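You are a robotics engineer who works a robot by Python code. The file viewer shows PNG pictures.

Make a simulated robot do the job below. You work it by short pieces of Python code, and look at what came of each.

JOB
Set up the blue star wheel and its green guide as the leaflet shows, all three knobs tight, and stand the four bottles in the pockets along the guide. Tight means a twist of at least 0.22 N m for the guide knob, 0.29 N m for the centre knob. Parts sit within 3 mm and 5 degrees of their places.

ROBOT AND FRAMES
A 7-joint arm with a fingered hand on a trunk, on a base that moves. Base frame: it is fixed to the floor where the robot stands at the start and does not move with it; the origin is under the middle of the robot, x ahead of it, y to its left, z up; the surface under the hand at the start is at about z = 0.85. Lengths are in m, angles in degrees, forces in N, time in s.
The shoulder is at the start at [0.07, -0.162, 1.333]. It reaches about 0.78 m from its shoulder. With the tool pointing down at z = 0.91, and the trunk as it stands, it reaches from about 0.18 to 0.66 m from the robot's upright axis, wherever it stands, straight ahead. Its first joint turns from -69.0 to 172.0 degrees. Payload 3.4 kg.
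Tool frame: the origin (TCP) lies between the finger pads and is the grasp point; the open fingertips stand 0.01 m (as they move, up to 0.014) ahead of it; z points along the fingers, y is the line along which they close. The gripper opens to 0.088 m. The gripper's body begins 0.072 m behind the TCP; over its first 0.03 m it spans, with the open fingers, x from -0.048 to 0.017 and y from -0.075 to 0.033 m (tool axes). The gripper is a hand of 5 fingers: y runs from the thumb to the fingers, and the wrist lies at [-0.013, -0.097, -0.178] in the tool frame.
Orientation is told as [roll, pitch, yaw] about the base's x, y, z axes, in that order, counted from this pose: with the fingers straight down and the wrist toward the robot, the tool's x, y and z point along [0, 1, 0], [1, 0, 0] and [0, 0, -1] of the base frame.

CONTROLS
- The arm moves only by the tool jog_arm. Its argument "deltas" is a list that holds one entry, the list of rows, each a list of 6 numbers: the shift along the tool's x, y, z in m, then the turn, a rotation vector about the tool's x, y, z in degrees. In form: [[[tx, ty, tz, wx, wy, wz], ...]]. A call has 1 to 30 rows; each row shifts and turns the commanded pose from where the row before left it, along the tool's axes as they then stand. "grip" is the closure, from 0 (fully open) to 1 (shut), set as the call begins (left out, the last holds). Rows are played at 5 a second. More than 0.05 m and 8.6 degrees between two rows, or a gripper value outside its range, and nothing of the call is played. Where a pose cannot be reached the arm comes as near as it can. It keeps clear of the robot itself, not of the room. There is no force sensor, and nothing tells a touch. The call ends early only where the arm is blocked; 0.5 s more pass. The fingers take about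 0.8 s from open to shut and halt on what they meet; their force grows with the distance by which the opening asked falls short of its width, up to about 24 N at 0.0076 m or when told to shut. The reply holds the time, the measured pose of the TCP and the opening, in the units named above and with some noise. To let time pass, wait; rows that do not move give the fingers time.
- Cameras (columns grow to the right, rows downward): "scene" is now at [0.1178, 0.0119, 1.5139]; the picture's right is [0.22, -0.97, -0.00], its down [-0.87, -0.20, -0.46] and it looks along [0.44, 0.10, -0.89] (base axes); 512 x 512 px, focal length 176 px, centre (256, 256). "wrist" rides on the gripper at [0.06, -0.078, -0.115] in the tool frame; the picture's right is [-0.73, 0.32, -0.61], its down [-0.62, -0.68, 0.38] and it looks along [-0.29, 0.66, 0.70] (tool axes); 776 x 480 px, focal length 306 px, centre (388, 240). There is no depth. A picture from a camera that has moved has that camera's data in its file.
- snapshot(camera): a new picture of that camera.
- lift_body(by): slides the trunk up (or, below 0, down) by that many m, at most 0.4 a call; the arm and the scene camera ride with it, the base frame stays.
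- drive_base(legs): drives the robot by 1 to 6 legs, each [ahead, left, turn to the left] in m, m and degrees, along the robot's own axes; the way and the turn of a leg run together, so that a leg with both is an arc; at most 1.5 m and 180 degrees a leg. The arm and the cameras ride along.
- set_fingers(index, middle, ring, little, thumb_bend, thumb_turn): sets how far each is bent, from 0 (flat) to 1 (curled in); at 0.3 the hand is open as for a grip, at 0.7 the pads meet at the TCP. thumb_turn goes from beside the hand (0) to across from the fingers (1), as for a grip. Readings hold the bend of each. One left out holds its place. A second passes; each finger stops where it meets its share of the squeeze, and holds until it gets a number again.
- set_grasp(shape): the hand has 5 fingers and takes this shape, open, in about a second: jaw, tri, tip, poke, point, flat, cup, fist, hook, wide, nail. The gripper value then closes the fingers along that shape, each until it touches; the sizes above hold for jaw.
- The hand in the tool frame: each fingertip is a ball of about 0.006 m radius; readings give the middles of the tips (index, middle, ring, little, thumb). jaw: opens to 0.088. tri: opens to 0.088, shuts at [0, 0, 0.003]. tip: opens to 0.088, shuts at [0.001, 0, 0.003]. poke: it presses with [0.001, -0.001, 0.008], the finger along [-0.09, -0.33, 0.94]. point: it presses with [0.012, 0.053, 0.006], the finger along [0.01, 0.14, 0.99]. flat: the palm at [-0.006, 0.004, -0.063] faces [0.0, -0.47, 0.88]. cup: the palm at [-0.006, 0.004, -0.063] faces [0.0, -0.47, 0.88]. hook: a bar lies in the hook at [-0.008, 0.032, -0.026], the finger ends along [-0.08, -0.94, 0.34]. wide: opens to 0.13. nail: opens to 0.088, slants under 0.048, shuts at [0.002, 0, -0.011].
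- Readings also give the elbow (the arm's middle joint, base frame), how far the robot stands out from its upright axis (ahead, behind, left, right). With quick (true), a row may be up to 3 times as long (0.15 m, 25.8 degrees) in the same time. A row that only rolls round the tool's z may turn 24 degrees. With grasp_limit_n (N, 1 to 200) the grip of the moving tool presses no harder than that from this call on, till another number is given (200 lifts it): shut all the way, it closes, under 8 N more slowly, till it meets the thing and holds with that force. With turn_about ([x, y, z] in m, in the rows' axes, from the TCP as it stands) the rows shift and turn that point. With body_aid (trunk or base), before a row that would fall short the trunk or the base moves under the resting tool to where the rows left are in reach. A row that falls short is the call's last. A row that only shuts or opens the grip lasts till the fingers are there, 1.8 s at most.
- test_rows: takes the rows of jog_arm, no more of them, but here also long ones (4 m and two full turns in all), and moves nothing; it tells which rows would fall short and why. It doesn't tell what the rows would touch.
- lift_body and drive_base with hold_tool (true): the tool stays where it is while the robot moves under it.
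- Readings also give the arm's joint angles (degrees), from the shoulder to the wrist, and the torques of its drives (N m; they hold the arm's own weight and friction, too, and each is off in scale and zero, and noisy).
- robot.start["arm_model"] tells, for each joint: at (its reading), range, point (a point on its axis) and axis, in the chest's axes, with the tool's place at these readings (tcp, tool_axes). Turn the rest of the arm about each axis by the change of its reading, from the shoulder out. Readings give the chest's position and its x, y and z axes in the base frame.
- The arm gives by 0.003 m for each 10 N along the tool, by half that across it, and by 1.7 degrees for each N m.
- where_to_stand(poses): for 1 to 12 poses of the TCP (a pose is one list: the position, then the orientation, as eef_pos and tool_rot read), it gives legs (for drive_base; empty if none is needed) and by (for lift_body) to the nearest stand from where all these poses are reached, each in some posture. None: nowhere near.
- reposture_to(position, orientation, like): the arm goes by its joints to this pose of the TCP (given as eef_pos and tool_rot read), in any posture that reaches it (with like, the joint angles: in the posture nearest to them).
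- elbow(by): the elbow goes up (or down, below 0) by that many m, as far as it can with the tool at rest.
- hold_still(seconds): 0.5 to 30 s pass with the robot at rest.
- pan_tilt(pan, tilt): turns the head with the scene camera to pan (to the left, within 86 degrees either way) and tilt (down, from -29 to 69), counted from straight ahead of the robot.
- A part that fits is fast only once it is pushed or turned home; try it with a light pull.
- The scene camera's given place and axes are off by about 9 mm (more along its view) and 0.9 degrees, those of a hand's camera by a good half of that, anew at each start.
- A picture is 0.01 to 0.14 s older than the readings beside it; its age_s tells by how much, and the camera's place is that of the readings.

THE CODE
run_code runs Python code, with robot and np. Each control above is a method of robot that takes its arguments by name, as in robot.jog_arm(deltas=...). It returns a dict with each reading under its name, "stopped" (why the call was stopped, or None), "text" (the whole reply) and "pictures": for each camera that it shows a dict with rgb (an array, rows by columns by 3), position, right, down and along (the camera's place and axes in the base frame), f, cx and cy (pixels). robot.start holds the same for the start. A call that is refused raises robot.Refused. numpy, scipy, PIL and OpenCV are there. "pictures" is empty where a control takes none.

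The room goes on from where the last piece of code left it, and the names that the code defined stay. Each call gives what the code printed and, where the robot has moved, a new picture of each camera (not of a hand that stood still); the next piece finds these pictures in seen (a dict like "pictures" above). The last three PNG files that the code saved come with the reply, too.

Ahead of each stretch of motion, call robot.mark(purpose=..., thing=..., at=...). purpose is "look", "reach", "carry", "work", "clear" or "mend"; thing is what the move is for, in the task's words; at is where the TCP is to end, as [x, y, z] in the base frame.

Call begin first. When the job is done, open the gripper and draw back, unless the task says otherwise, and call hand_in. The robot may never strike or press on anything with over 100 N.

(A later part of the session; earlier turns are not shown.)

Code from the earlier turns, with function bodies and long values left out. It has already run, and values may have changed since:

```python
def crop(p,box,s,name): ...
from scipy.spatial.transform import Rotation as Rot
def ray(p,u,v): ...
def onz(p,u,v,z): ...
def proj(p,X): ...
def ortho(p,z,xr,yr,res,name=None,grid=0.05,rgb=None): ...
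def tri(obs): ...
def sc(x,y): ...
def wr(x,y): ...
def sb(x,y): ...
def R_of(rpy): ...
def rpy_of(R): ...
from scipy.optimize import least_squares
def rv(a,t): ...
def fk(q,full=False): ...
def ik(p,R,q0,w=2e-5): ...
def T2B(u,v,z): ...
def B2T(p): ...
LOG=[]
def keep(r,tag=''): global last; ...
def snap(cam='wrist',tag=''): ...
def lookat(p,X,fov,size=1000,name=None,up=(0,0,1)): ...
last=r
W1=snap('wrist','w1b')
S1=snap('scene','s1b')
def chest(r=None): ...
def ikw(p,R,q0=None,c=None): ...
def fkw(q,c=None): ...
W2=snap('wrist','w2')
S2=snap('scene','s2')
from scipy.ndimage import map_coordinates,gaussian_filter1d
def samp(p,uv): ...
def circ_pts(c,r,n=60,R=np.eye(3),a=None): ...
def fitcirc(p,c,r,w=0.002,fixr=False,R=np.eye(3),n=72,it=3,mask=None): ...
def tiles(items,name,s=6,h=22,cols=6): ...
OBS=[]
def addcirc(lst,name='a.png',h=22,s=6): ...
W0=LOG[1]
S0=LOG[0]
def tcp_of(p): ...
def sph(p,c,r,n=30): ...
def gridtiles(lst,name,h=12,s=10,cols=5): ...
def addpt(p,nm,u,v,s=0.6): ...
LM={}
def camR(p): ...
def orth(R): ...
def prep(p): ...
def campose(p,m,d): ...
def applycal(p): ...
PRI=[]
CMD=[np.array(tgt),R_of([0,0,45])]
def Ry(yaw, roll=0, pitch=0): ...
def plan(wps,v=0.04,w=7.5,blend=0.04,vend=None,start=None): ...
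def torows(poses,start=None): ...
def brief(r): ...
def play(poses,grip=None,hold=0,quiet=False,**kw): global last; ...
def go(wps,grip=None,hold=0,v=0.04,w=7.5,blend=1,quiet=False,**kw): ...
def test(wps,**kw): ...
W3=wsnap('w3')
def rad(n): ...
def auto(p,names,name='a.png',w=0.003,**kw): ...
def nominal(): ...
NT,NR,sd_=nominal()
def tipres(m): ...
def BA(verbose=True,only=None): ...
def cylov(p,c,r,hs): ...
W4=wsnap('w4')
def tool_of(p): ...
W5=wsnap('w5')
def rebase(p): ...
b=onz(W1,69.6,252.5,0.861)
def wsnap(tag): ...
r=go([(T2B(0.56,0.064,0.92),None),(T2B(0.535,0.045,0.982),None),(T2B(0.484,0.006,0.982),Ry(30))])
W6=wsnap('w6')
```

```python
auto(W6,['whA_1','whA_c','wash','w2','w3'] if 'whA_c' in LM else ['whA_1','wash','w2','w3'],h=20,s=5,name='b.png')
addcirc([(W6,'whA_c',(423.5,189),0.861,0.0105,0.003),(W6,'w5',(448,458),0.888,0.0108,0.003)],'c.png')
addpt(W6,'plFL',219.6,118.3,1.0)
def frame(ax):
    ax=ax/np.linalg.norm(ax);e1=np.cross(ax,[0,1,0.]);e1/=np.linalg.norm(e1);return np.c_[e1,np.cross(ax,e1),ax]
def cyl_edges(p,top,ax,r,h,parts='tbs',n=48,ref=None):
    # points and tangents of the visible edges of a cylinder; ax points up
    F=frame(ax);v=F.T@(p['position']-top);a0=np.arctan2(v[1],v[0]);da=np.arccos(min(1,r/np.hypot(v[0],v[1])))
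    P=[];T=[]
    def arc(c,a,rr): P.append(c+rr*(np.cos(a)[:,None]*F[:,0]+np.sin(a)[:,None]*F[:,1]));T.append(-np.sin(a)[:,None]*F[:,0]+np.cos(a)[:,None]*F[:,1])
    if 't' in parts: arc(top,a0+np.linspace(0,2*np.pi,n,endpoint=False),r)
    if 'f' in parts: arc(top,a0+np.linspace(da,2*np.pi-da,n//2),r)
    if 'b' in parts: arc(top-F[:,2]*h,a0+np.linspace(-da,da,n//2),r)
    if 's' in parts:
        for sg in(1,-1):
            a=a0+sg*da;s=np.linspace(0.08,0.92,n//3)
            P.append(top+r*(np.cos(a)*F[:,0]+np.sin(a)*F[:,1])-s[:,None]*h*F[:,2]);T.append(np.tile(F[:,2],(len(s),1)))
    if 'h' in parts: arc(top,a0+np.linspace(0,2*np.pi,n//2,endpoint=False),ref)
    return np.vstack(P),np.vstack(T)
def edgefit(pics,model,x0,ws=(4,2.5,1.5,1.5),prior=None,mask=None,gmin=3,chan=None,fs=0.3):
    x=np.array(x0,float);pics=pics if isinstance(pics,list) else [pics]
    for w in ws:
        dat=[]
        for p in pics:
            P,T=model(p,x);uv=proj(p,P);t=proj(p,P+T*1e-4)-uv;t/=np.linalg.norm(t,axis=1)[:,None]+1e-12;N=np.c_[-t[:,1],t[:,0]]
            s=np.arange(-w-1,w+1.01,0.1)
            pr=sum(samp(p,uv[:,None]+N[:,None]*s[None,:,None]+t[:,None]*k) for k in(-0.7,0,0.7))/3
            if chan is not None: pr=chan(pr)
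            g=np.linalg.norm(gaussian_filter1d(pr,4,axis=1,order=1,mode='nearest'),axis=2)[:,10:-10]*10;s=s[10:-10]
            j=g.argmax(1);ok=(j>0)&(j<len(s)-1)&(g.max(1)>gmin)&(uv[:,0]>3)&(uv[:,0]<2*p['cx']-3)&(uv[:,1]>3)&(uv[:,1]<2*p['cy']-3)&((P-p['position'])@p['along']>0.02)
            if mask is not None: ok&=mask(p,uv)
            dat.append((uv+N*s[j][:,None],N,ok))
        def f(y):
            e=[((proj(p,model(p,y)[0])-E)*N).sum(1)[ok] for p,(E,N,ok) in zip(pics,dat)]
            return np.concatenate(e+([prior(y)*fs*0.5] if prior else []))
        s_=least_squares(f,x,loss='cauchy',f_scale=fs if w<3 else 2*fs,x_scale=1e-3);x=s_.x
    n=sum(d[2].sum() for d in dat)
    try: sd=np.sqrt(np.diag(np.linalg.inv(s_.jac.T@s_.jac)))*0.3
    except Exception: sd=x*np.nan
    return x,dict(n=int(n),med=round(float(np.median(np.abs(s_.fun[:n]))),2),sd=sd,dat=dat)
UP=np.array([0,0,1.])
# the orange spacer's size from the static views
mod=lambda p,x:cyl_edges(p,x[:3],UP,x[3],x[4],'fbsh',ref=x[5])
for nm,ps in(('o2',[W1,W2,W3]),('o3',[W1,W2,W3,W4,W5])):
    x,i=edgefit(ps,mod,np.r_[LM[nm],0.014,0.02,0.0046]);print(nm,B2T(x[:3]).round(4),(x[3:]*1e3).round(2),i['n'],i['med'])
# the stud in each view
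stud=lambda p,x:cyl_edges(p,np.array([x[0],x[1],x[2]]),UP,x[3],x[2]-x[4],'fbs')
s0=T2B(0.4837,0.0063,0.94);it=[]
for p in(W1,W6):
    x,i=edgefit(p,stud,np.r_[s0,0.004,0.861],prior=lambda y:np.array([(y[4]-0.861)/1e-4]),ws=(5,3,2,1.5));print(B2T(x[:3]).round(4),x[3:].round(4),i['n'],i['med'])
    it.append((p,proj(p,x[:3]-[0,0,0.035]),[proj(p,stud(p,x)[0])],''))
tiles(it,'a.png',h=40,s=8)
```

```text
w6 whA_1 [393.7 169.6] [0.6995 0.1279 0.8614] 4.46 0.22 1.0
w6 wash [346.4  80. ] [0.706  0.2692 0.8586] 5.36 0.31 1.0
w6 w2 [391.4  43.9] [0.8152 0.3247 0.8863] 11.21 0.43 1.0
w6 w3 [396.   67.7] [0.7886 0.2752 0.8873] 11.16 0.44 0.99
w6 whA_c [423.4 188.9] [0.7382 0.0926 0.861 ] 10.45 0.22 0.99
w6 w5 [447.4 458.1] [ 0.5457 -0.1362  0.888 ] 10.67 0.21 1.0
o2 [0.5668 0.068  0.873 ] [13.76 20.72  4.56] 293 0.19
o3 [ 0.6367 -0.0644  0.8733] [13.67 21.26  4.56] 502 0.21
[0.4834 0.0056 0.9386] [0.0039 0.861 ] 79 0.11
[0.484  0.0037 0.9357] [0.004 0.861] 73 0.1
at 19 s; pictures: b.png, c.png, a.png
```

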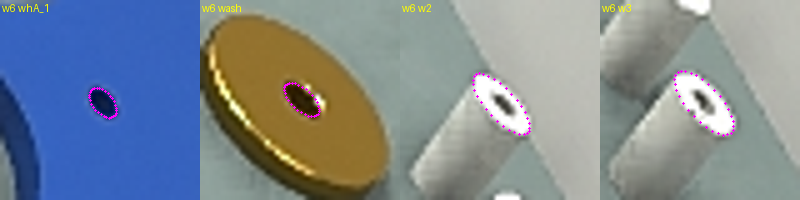

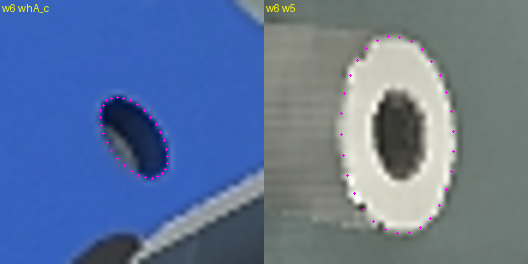

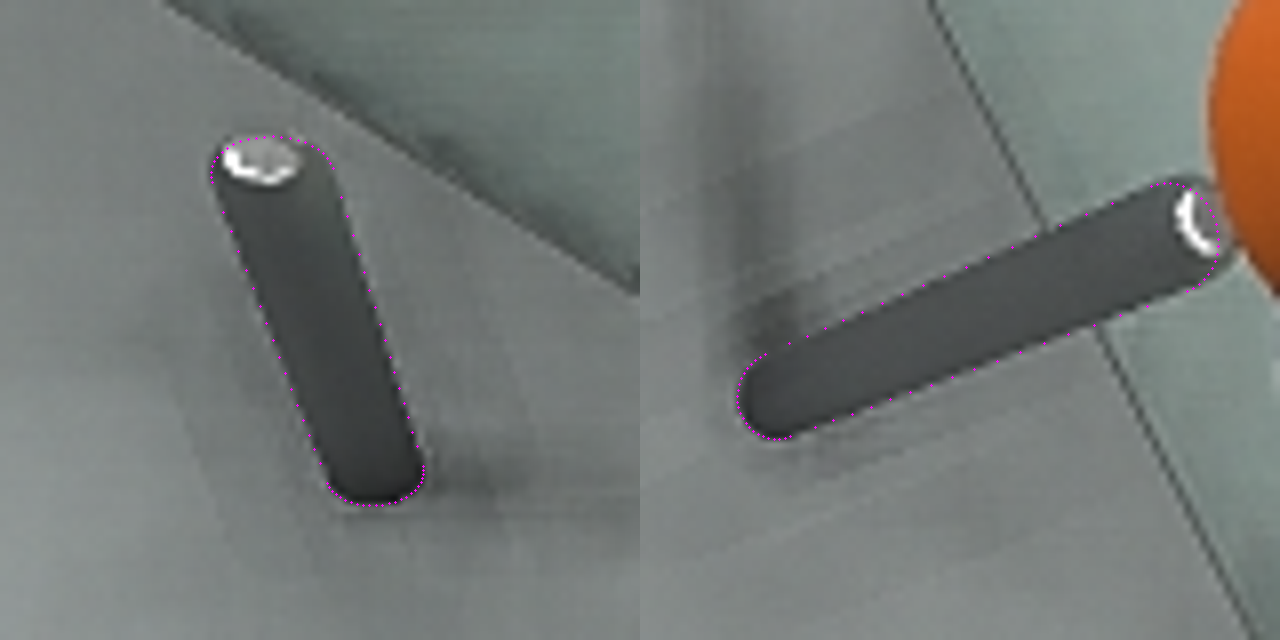

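```python
def addstud(p,nm,top,zb,r=0.004,show=None):
    m=lambda p,x:cyl_edges(p,np.array([x[0],x[1],top[2]-0.008]),UP,x[2],top[2]-0.008-zb,'bs',n=60)
    x,i=edgefit(p,m,np.r_[top[:2],r],ws=(5,3,2,1.5),prior=lambda y:np.array([(y[2]-r)/2e-4]))
    u=proj(p,[x[0],x[1],zb]);addpt(p,nm+'b',u[0],u[1],0.4)
    print(p['tag'],nm,B2T([x[0],x[1],zb]).round(4),round(x[2]*1e3,2),i['n'],i['med'])
    if show is not None: show.append((p,proj(p,[x[0],x[1],(zb+top[2])/2]),[proj(p,m(p,x)[0])],nm))
    return x
addstud(W1,'sM',s0,0.861);addstud(W6,'sM',s0,0.861)
addpt(W1,'sM',55.7,213.9,0.5);addpt(W6,'sM',343.3,321.5,0.7)
PRI.append(lambda L:np.r_[(L['sM'][:2]-L['sMb'][:2])/0.0002,(L['whA_c'][2]-L['whA_1'][2])/0.0002,(L['w5'][2]-L['w3'][2])/0.0003,(L['w5'][2]-L['w2'][2])/0.0003])
SIGP,SIGR=0.0005,np.radians(0.07)
BA()
def orange(pr): return (pr[...,0]-pr[...,2])[...,None]*1.0
def held(p,r,h,rh,x0,tilt=0.02,rs=1e-5,chan=None,show=None,parts='tbsh',mask=None):
    m=lambda p,x:cyl_edges(p,x[:3],np.array([x[3],x[4],1]),r,h,parts,n=72,ref=rh)
    x,i=edgefit(p,m,np.r_[x0,0,0],prior=lambda y:y[3:5]/tilt,chan=chan,mask=mask,ws=(5,3,2,1.5,1.5))
    ax=np.array([x[3],x[4],1]);ax/=np.linalg.norm(ax);t,R=tool_of(p)
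    print(p['tag'],'top',B2T(x[:3]).round(4),'bot',B2T(x[:3]-ax*h).round(4),'tilt',np.degrees(B2T(ax)[:2]).round(1),'tool',(R.T@(x[:3]-t)*1e3).round(1),i['n'],i['med'],(i['sd'][:3]*1e3).round(2))
    if show is not None: show.append((p,proj(p,x[:3]-ax*h/2),[proj(p,m(p,x)[0])],p['tag']))
    return x[:3],ax
it=[]
for p in (W5,W6):
    t,R=tool_of(p);held(p,0.0137,0.021,0.00456,onz(p,391.8,300,t[2]+0.005),show=it)
tiles(it,'a.png',h=44,s=8)
```

```text
w1b sM [0.4834 0.0056 0.861 ] 3.91 70 0.09
w6 sM [0.484  0.0037 0.861 ] 3.94 70 0.1
wrist [1.54 1.26 2.94] [ 0.51 -0.37  0.03] sd [0.83 0.85 2.24] [0.15 0.12 0.1 ]
scene [ 0.  0. -0.] [-0. -0.  0.] sd [6. 6. 6.] [0.6 0.6 0.6]
rms px 0.11 bad []
w2 [0.22 0.39 0.09] [ 0.01 -0.01  0.01]
w3 [-0.34  0.04 -0.33] [0.   0.02 0.02]
w4 [ 0.24 -0.41  0.21] [-0.   -0.01 -0.02]
w5 [ 0.02 -0.22  0.08] [ 0.   -0.   -0.02]
w6 [-0.25  0.38 -0.02] [0.01 0.01 0.04]
gR1 2 [ 0.6316 -0.258   0.8622] [2.6 1.2 3.1]
gR2 2 [ 0.4869 -0.3544  0.8678] [2.2 1.1 3. ]
lfLi 3 [ 0.6794 -0.0634  0.8629] [2.4 1.2 2.4]
o2 3 [0.5673 0.0683 0.8727] [1.9 1.1 2.2]
o3 5 [ 0.6376 -0.0641  0.8727] [2.1 1.1 2.2]
plFL 4 [0.5122 0.2021 0.8637] [1.6 1.7 2.5]
plFR 2 [ 0.518  -0.1931  0.8627] [2.2 1.2 3.3]
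sM 2 [0.483  0.0047 0.9435] [1.8 1.  2.4]
sMb 2 [0.4831 0.0046 0.8635] [1.8 1.  2.7]
w2 3 [0.8147 0.3261 0.8863] [3.3 3.3 2.4]
w3 3 [0.7897 0.2779 0.8863] [3.1 2.8 2.4]
w5 2 [ 0.5473 -0.136   0.8863] [2.  1.  2.4]
wash 5 [0.7053 0.2704 0.8587] [2.3 2.2 2.3]
whA_1 6 [0.6992 0.1294 0.8612] [2.3 1.4 2.2]
whA_2 2 [0.7019 0.0562 0.8612] [2.2 1.3 2.2]
whA_3 2 [0.7752 0.0587 0.8612] [2.5 1.4 2.2]
whA_c 2 [0.7373 0.094  0.8612] [2.4 1.5 2.2]
w5 top [0.5646 0.0657 0.8731] bot [0.5647 0.0652 0.8521] tilt [-0.5  1.5] tool [-0.9 -0.8 -5.6] 157 0.2 [0.16 0.05 0.2 ]
w6 top [0.4837 0.0051 0.9876] bot [0.4833 0.0049 0.9666] tilt [1.1 0.7] tool [-0.6 -0.5 -5.3] 157 0.18 [0.15 0.05 0.19]
at 19 s; pictures: a.png
```

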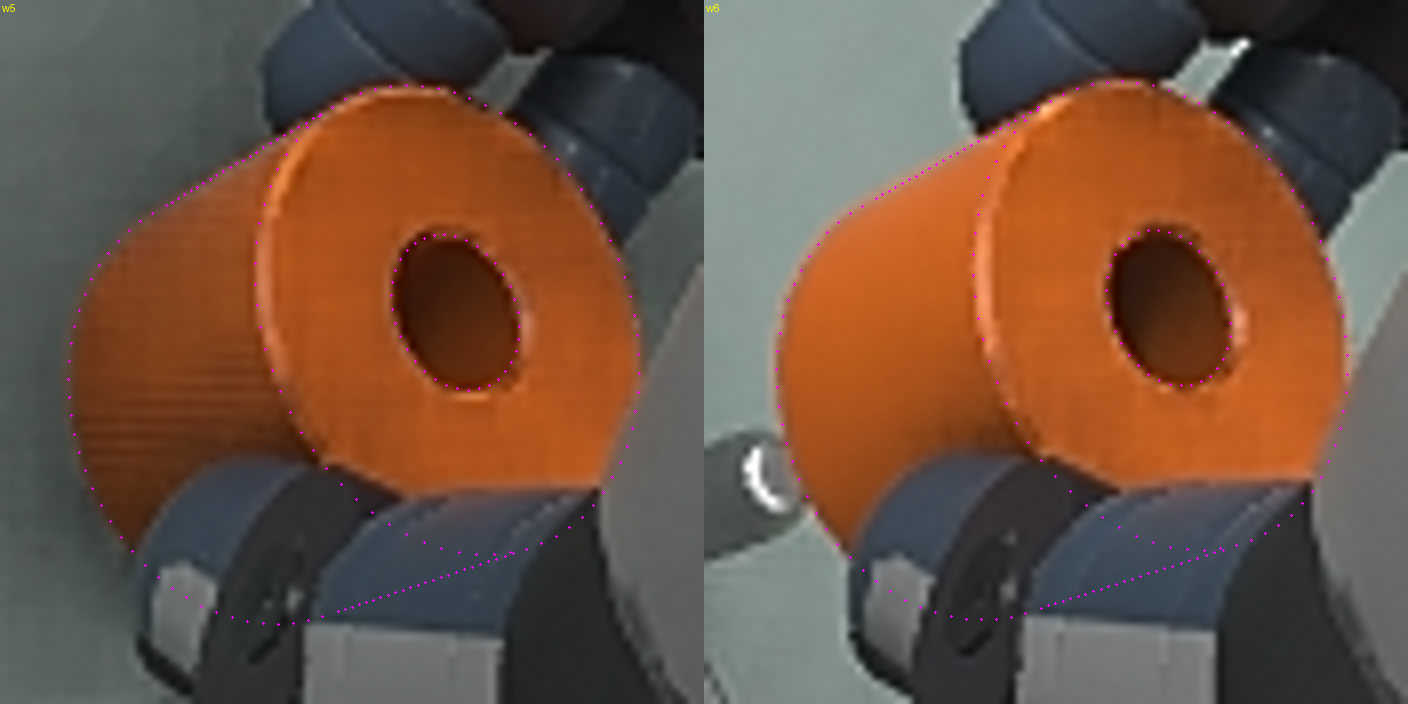

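```python
ZP=0.8635
def studpos(p,top,zb,ztop=None,r=0.00395,show=None,parts='bs'):
    zt=ztop or top[2]-0.008
    m=lambda p,x:cyl_edges(p,np.array([x[0],x[1],zt]),UP,r,zt-zb,parts,n=60)
    x,i=edgefit(p,m,top[:2],ws=(5,3,2,1.5))
    if show is not None: show.append((p,proj(p,[x[0],x[1],(zb+zt)/2]),[proj(p,m(p,x)[0])],'stud'))
    print(p['tag'],'stud',B2T([x[0],x[1],zb]).round(4),i['n'],i['med'])
    return np.array([x[0],x[1],top[2]])
HT=np.array([-0.0006,-0.0005,-0.0053])
r=go([(CMD[0]+[0,0,-0.019],None)],v=0.015)
W7=wsnap('w7');it=[]
t,R=tool_of(W7);c,ax=held(W7,0.0137,0.021,0.00456,t+R@HT,show=it)
s=studpos(W7,LM['sM'],ZP,0.92,show=it)
print('off mm',B2T(s-(c-ax*0.021))*1e3);tiles(it,'a.png',h=44,s=7)
```

```text
t 20.3 stop None T [0.4837 0.0061 0.9623] err mm [-0.3  0.1 -0.7] rot [-0.2, 0.0, 45.0] w 0.0183 q [69.7, 53.1, -102.9, 106.4, 38.9, -36.9, 48.5] tq [8.37, 2.49, 4.97, 1.84, -0.27, 0.43, 0.06]
w7 top [0.4834 0.0039 0.9679] bot [0.4834 0.0039 0.9469] tilt [0.1 0.2] tool [-1.  -1.2 -5.3] 156 0.19 [0.15 0.04 0.19]
w7 stud [0.4823 0.0042 0.8635] 69 0.11
off mm [-1.03412756  0.33840005 -3.42249902]
at 20 s; pictures: scene, wrist, a.png
```

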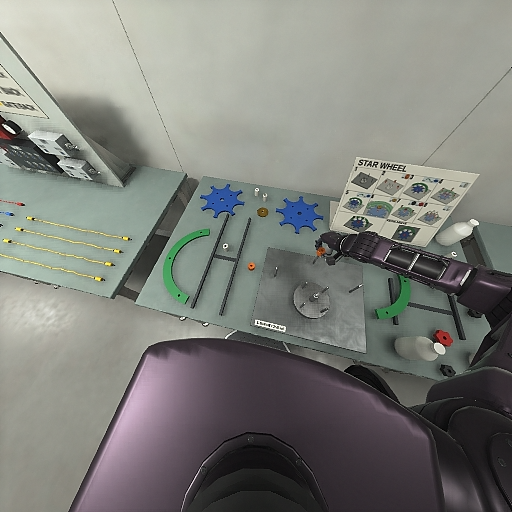

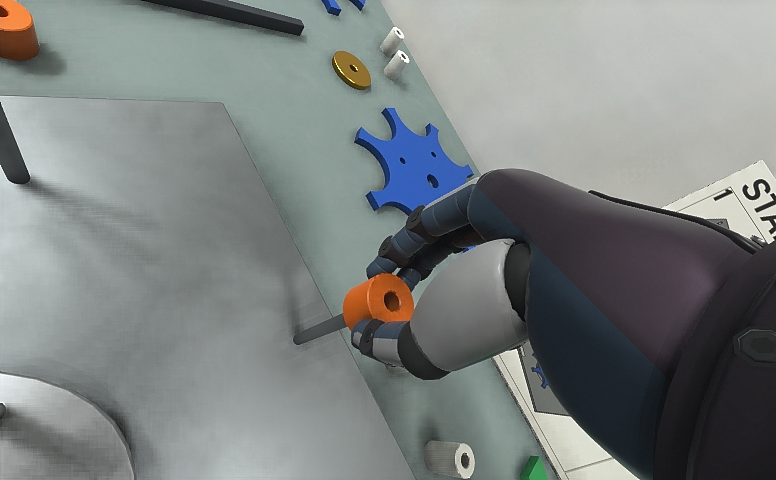

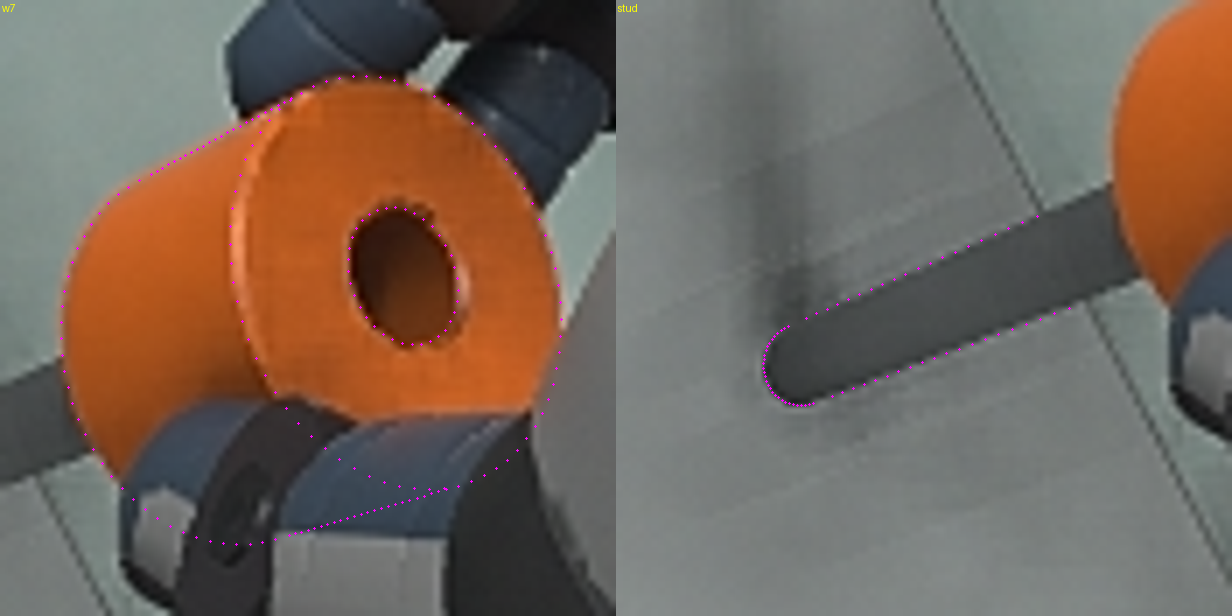

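```python
p0=CMD[0]+T2B(-0.0009,0.0003,0)
r=go([(p0+[0,0,-0.001],None,0.003),(p0+[0,0,-0.012],None,0.004),(p0+[0,0,-0.028],None,0.008)],v=0.005)
W8=wsnap('w8');it=[]
t,R=tool_of(W8);c,ax=held(W8,0.0137,0.021,0.00456,t+R@HT,show=it)
crop(W8,(280,220,460,400),5,'a.png')
```

```text
t 22.0 stop None T [0.4821 0.0057 0.9358] err mm [-1.  -0.6  0.8] rot [-0.2, 0.0, 45.0] w 0.0183 q [66.6, 51.2, -104.0, 102.8, 34.2, -34.0, 51.4] tq [8.71, 1.95, 4.39, 1.57, -0.25, 0.42, 0.05]
w8 top [0.4815 0.0044 0.9409] bot [0.4816 0.0043 0.9199] tilt [-0.3  0.4] tool [-0.9 -1.2 -5.4] 157 0.2 [0.15 0.06 0.19]
at 22 s; pictures: scene, wrist, a.png
```

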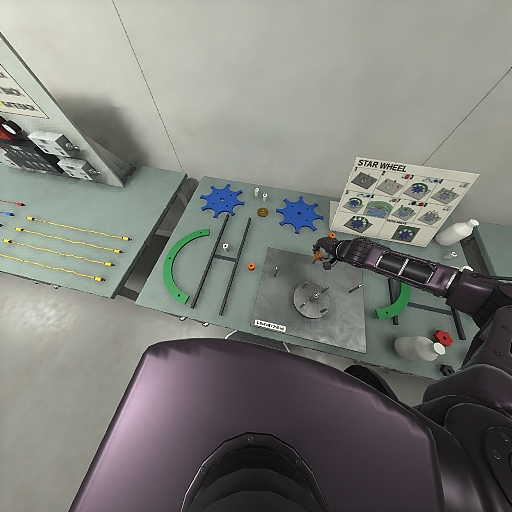

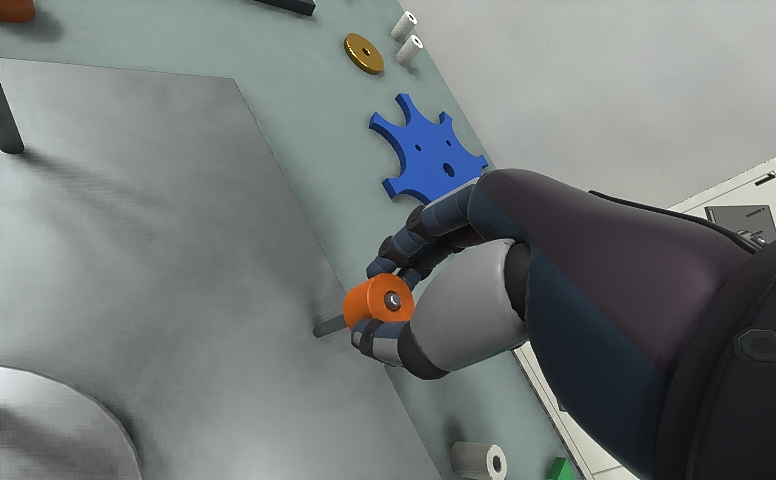

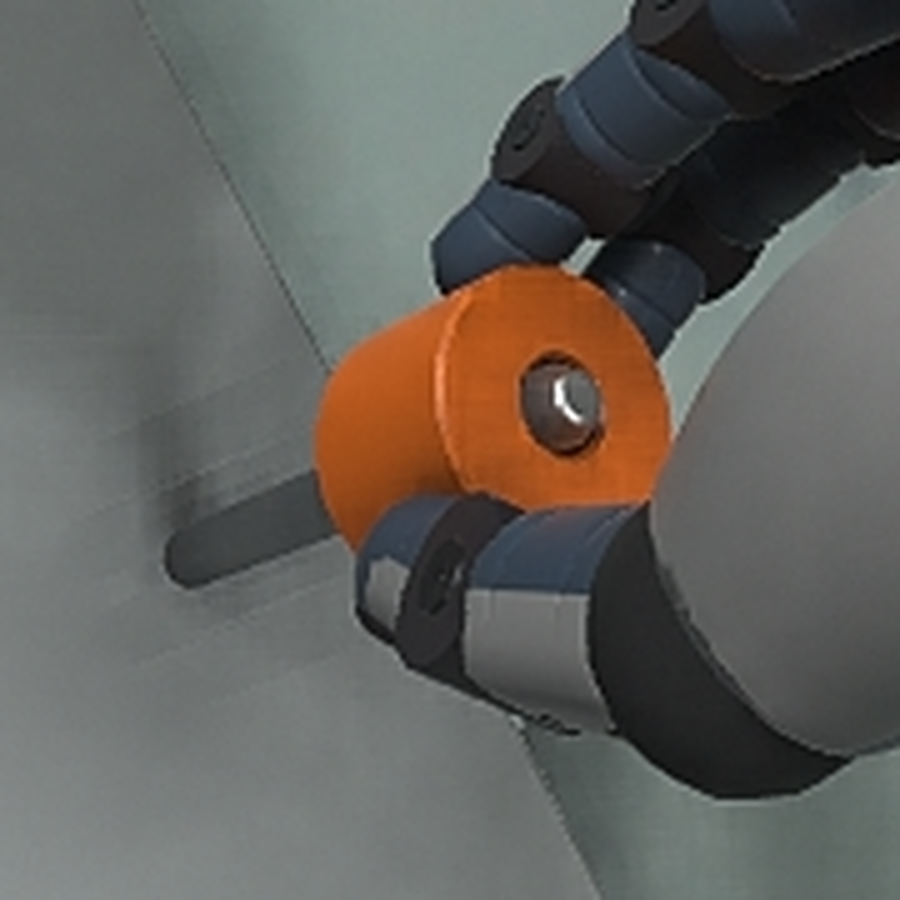

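```python
p0=CMD[0].copy();p0[2]=0.885
r=go([(p0,None)],v=0.02)
robot.mark(purpose='clear',thing='orange spacer',at=list(p0+[0,0,0.09]))
r=play([],grip=0.52,hold=1)
W9=wsnap('w9')
crop(W9,(280,220,460,400),5,'a.png')
X,e=tri([(W1,252.3,184.7),(W2,438.7,390.6),(W3,485.5,397.3)]);print(B2T(X),e)
gridtiles([(W6,(733,173),'tl'),(W7,(757,160),'tl'),(S1,(359,157),'s1'),(S1,(480,173),'s1r'),(W0,(439,1),'tr')],'b.png')
```

```text
t 23.4 stop None T [0.4838 0.0068 0.8851] err mm [0.7 0.5 0.1] rot [-0.2, 0.0, 45.0] w 0.0183 q [59.1, 47.1, -102.2, 93.7, 28.8, -28.9, 52.7] tq [8.68, 2.41, 4.7, 1.88, -0.25, 0.35, 0.03]
t 24.9 stop None T [0.4833 0.0061 0.8859] err mm [ 0.2 -0.2  0.9] rot [-0.2, 0.0, 45.0] w 0.0427 q [59.1, 47.2, -102.1, 94.0, 28.8, -29.0, 52.8] tq [8.92, 2.69, 4.47, 1.82, -0.18, 0.36, 0.02]
[ 0.67372152 -0.05522287  0.85718041] [array([0.2, 0.5]), array([-1.8, -1.7]), array([2.5, 1.3])]
at 25 s; pictures: scene, wrist, a.png, b.png
```

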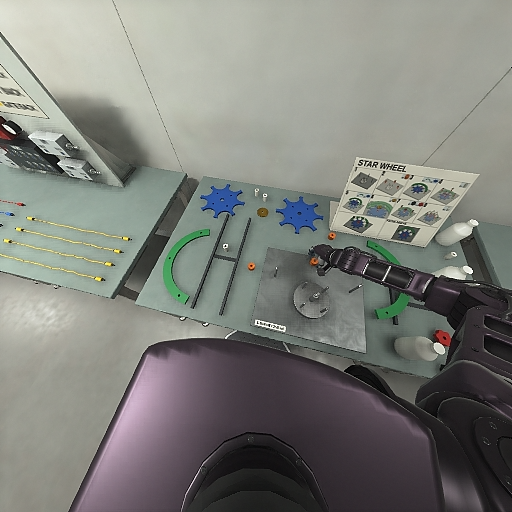

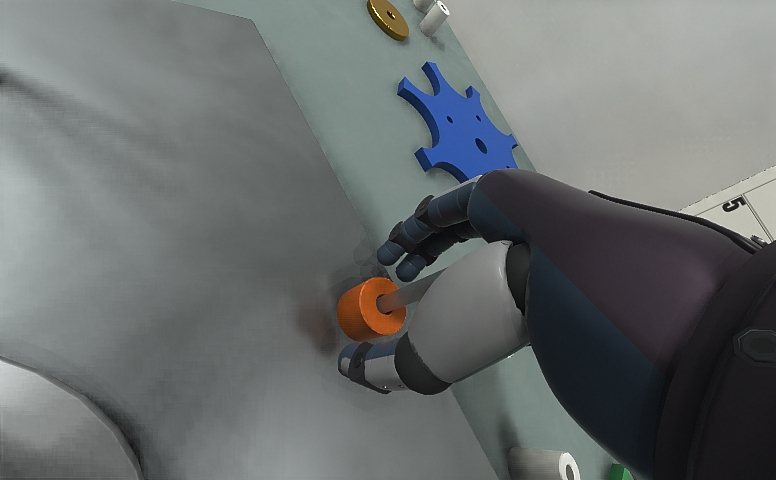

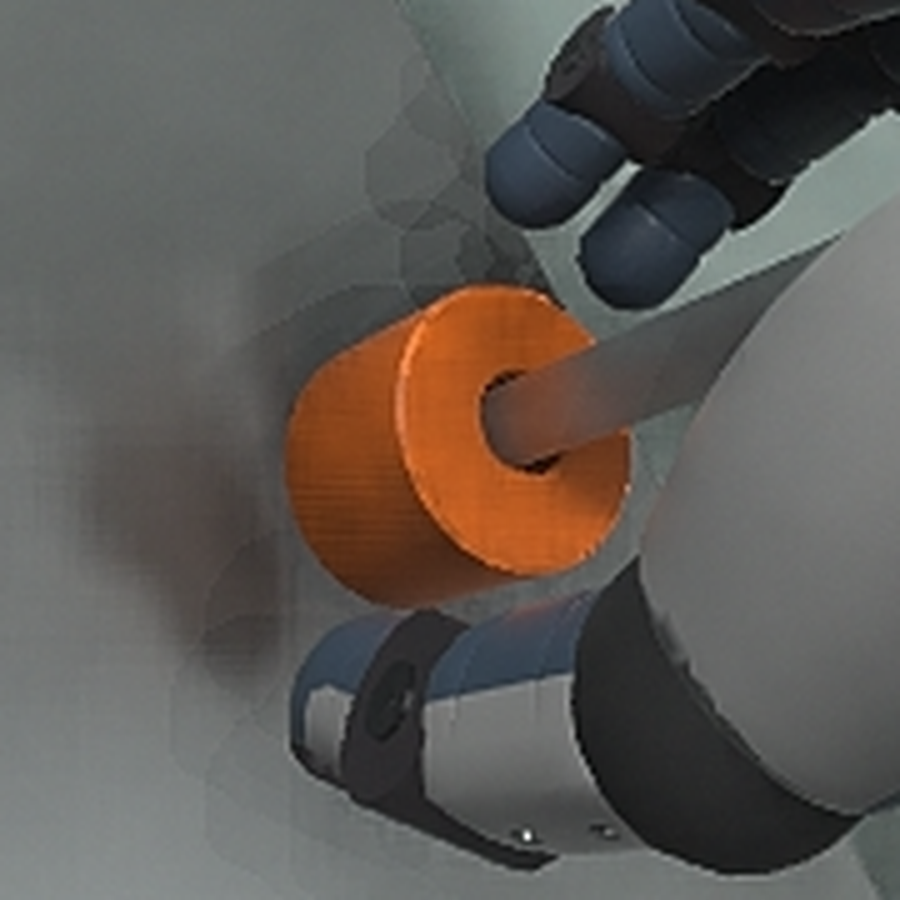

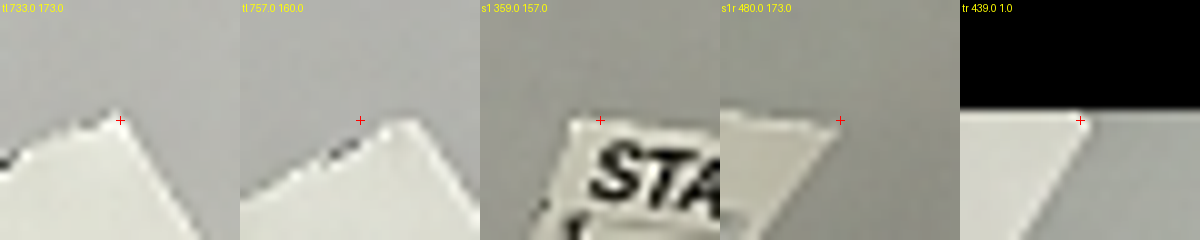

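```python
d=ray(W6,733,172.3);dT=B2T(d);pT=B2T(W6['position']);print('leaflet top',pT+dT*(-0.055-pT[1])/dT[1])
for p in LOG:applycal(p)
it=[]
for p in (S0,S1):
    for n in ['o2','o3','whA_1','whA_2','whA_3','whA_c','w5','w2','w3','wash','gR1','gR2','plFL','plFR']:
        it.append((p,proj(p,LM[n]),n))
gridtiles(it,'a.png',h=7,s=14,cols=7)
for dz in(0,-0.06,-0.12):
    c=(chest()[0]+[0,0,dz],chest()[1]);s=''
    for yaw in(20,30,40,50,60,70,80):
        q,e,a=ikw(LM['o3']-[0,0,0.006],Ry(yaw),c=c);s+=f' {yaw}:{e*1e3:.0f},el{q[3]:.0f}'
    print(dz,s)
```

```text
leaflet top [ 0.8438445  -0.055       1.11727738]
0  20:0,el25 30:6,el12 40:15,el12 50:25,el12 60:35,el12 70:46,el12 80:56,el12
-0.06  20:0,el50 30:0,el43 40:0,el31 50:5,el12 60:16,el12 70:27,el12 80:37,el12
-0.12  20:0,el62 30:0,el56 40:0,el49 50:0,el38 60:1,el14 70:12,el12 80:23,el12
at 25 s; pictures: a.png
```

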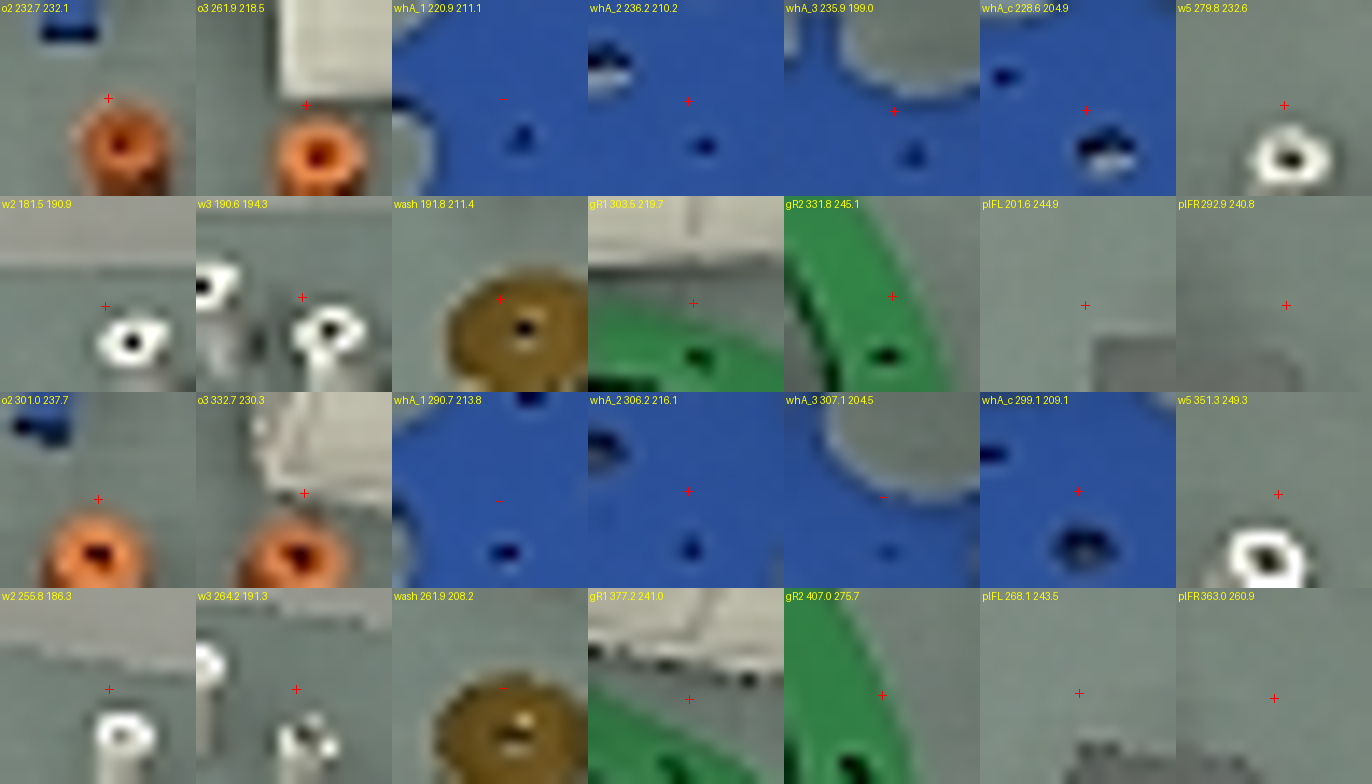

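```python
def blob(p,uv,r=2.5,sign=-1,it=3):
    g=p['rgb'].astype(float).sum(2)*sign;uv=np.array(uv,float)
    for k in range(it):
        x0,y0=int(uv[0])-5,int(uv[1])-5;P=g[y0:y0+11,x0:x0+11];Y,X=np.mgrid[y0:y0+11,x0:x0+11]+.5
        m=np.hypot(X-uv[0],Y-uv[1])<r;w=np.clip(P-np.percentile(P[m],55),0,None)*m
        uv=np.array([(X*w).sum(),(Y*w).sum()])/w.sum()
    return uv
offs={0:dict(o2=(.9,3.3),o3=(1,3.6),whA_1=(1.3,3),whA_2=(1.2,3.2),whA_3=(1.3,3.2),w5=(.5,3.8),w2=(1.9,2.6),w3=(1.9,2.4),wash=(1.8,2.1),gR1=(.4,3.9),gR2=(-.5,4.3)),
1:dict(o2=(0,4),o3=(-.4,4.6),whA_1=(.5,3.9),whA_2=(.2,4.2),whA_3=(0,4.2),w5=(-.8,4.7),w2=(.8,3.3),w3=(.8,3.2),wash=(.8,3.3),gR1=(-1.1,5.2),gR2=(-2,5.4))}
for k,p in enumerate((S0,S1)):
    p['tag']='s%d'%k
    for n,o in offs[k].items():
        u=blob(p,proj(p,LM[n])+o,1.8);addpt(p,n,u[0],u[1],0.4)
BA(only='o|s')
def orthoT(p,z,ur,vr,res,name=None,grid=0.05):
    q=dict(p);q.pop('f32',None)
    for k in('position','right','down','along'):q[k]=B2T(p[k])
    return ortho(q,z,ur,vr,res,name,grid)
orthoT(S0,0.862,(0.1,0.95),(-0.7,0.75),0.001,'a.png')
crop(seen['scene'],(120,270,400,400),5,'b.png')
```

```text
wrist [1.46 1.56 3.72] [ 0.57 -0.37  0.06] sd [0.82 0.82 2.22] [0.14 0.11 0.1 ]
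scene [-1.37 -6.96 -6.28] [ 0.48  0.03 -0.87] sd [3.23 4.34 2.39] [0.3  0.22 0.15]
rms px 0.12 bad []
w4 [ 0.26 -0.36  0.18] [-0.01 -0.01 -0.02]
w5 [ 0.04 -0.18  0.03] [ 0.   -0.   -0.02]
w6 [-0.28  0.36 -0.1 ] [0.02 0.01 0.03]
s0 [-0.03  0.09  0.07] [ 0.03 -0.01  0.02]
s1 [ 0.07 -0.06 -0.01] [-0.03 -0.01 -0.01]
o2 5 [0.568  0.0683 0.8717] [1.8 1.  2.2]
o3 7 [ 0.6383 -0.0642  0.8717] [2.  1.1 2.1]
sM 2 [0.4836 0.0047 0.9424] [1.8 1.  2.3]
sMb 2 [0.4837 0.0046 0.8624] [1.7 1.  2.6]
at 25 s; pictures: a.png, b.png
```

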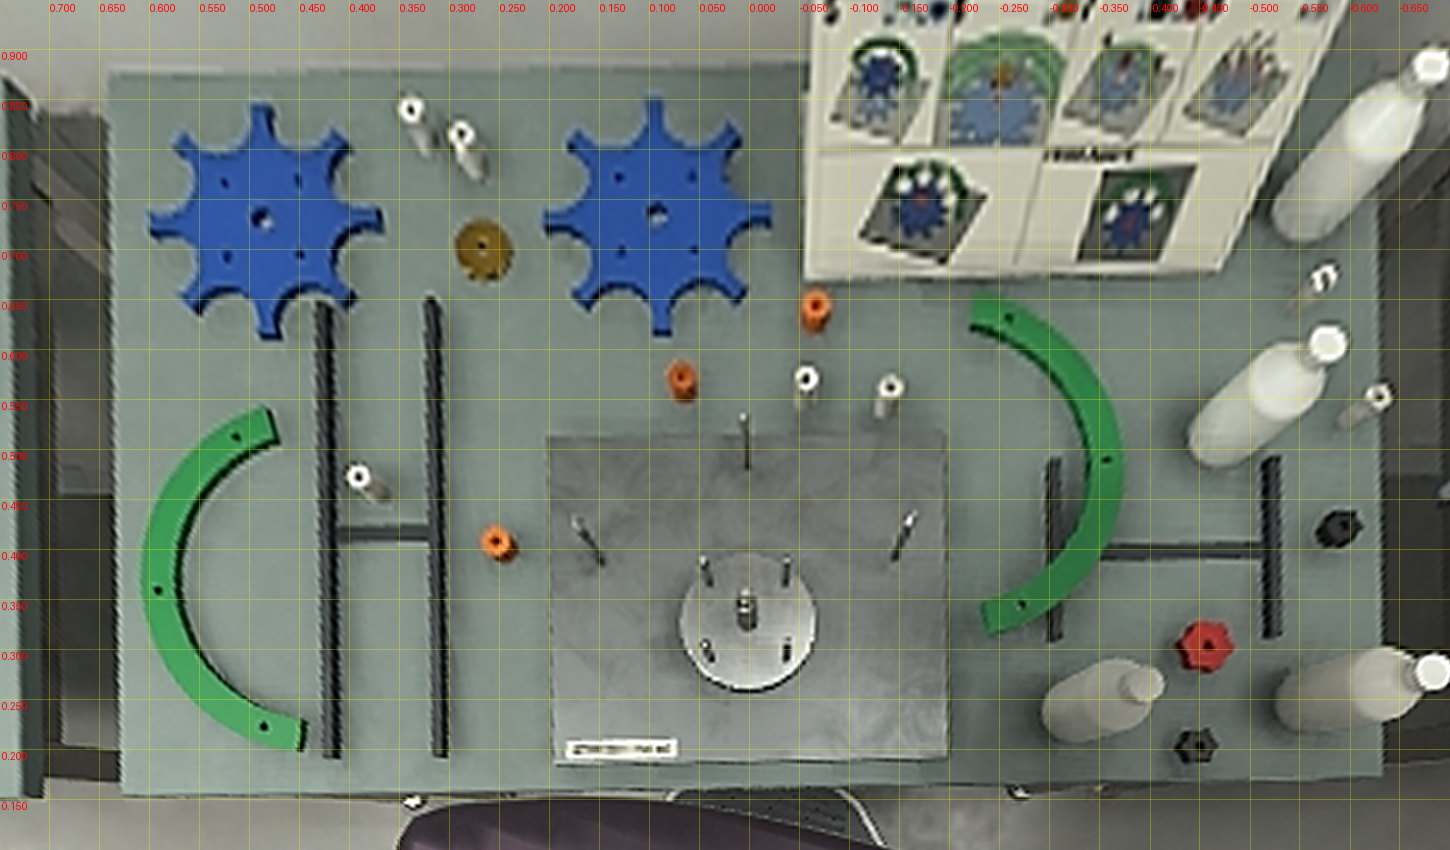

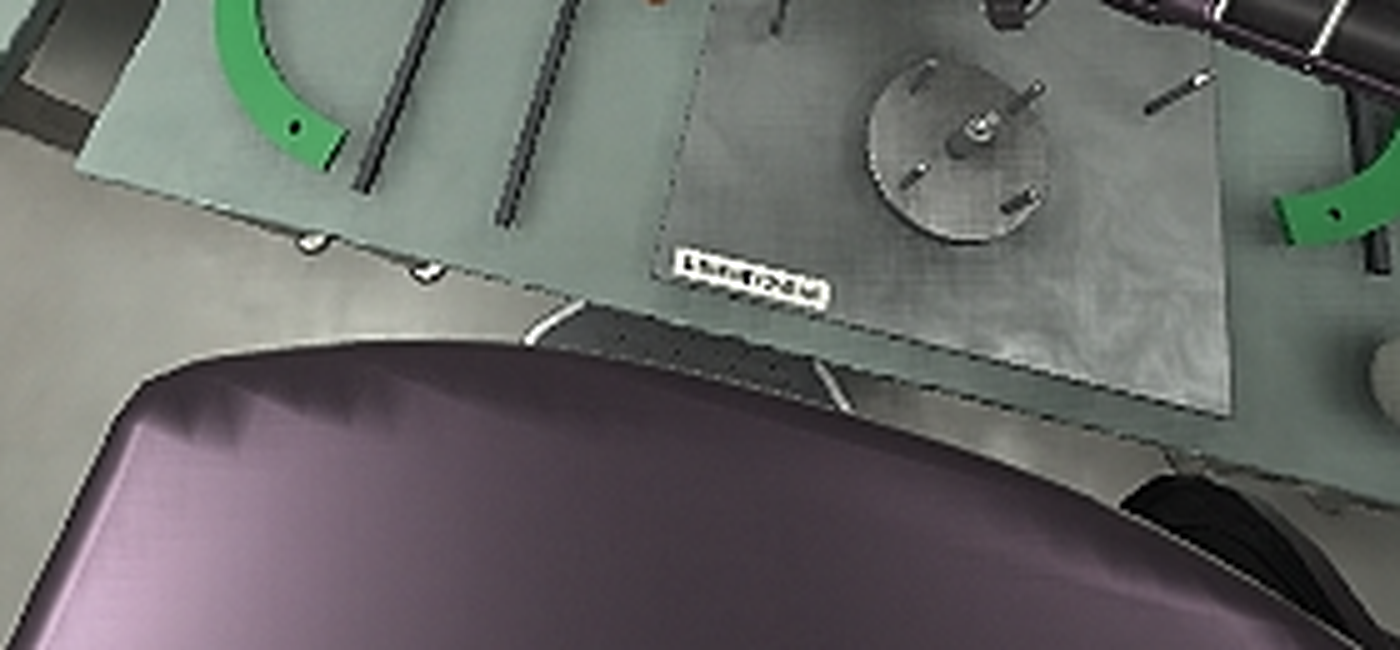

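```python
crop(S0,(40,310,260,370),6,'a.png');crop(S0,(240,305,460,365),6,'b.png');crop(S1,(110,280,512,410),3.6,'c.png')
for uv in((182.6,318.4),(205.4,324.4)):
    print([B2T(onz(S1,*uv,z)).round(3) for z in(0.8,0.6,0.4,0.1)])
print([B2T(onz(S0,149.7,341.2,z)).round(3) for z in(0.8,0.6,0.4,0.1)])
```

```text
[array([0.153, 0.464, 0.8  ]), array([0.161, 0.547, 0.6  ]), array([0.17 , 0.629, 0.4  ]), array([0.183, 0.753, 0.1  ])]
[array([0.153, 0.37 , 0.8  ]), array([0.162, 0.426, 0.6  ]), array([0.171, 0.483, 0.4  ]), array([0.184, 0.567, 0.1  ])]
[array([0.151, 0.371, 0.8  ]), array([0.16 , 0.478, 0.6  ]), array([0.168, 0.586, 0.4  ]), array([0.181, 0.747, 0.1  ])]
at 25 s; pictures: a.png, b.png, c.png
```

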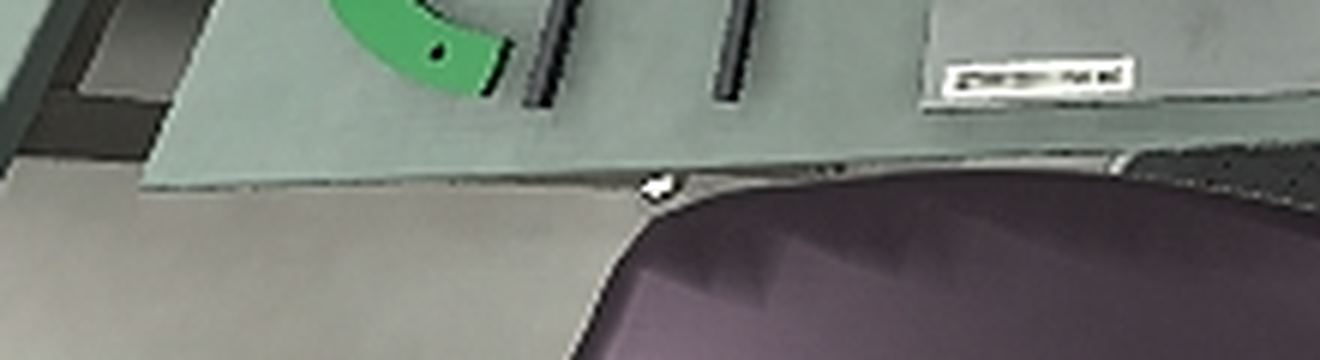

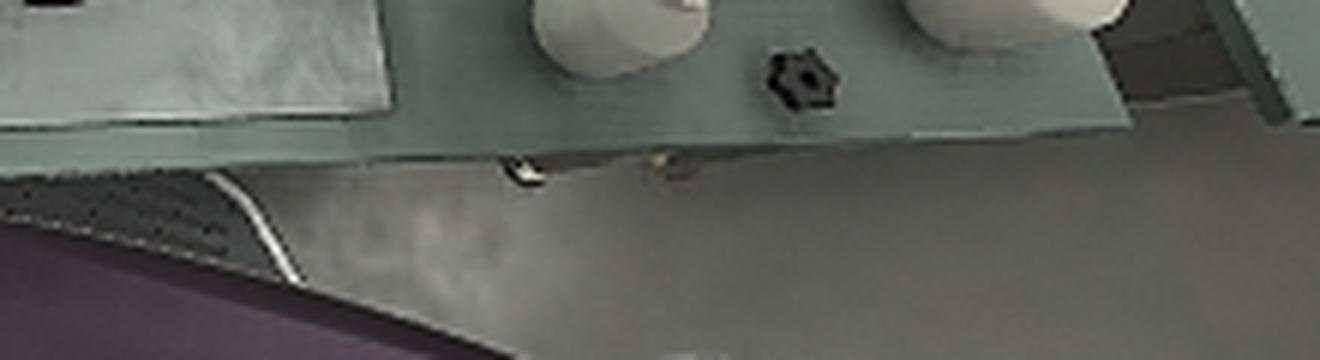

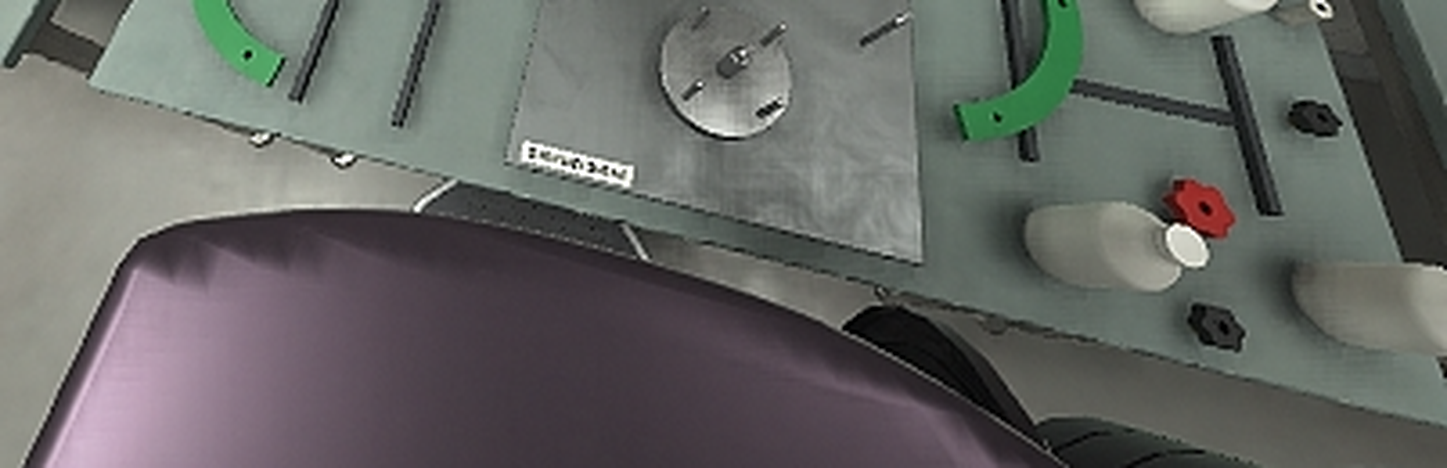

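```python
def lift(by,hold=False):
    global last
    t0=last['trunk travel left (down, up)'][1]
    r=robot.lift_body(by=by,**({'hold_tool':True} if hold else {}));last=r
    if not hold: CMD[0]=CMD[0]+[0,0,t0-r['trunk travel left (down, up)'][1]]
    brief(r);print(r['trunk travel left (down, up)'],r['chest position'],r['stands out']);return r
ZP=LM['sMb'][2];ZT=LM['o3'][2]-0.0215
p0=CMD[0].copy()
robot.mark(purpose='reach',thing='orange spacer',at=list(LM['o3']-[0,0,0.006]))
r=go([(p0+[0,0,0.095],None),(T2B(0.55,-0.025,1.0),Ry(34)),(T2B(0.637,-0.065,1.0),Ry(40))],grip=0.5)
r=lift(-0.08)
W10=wsnap('w10')
```

```text
t 27.2 stop None T [ 0.6373 -0.0654  1.0007] err mm [ 0.3 -0.4  0.7] rot [0.4, -0.1, 54.9] w 0.0432 q [75.3, 37.4, -95.7, 52.3, 112.9, -39.1, -38.1] tq [12.92, 0.86, 4.43, 0.13, 0.1, 0.42, -0.03]
t 28.8 stop None T [ 0.6369 -0.065   0.9215] err mm [-0.1 -0.   1.5] rot [0.1, -0.2, 55.0] w 0.0432 q [75.5, 37.2, -96.9, 52.1, 113.9, -38.4, -38.6] tq [12.09, 1.06, 4.34, -0.11, 0.26, 0.45, -0.03]
[-0.739, 0.201] [-0.0375, 0.1436, 1.2549] [0.689, 0.261, 0.261, 0.39]
at 29 s; pictures: scene, wrist
```

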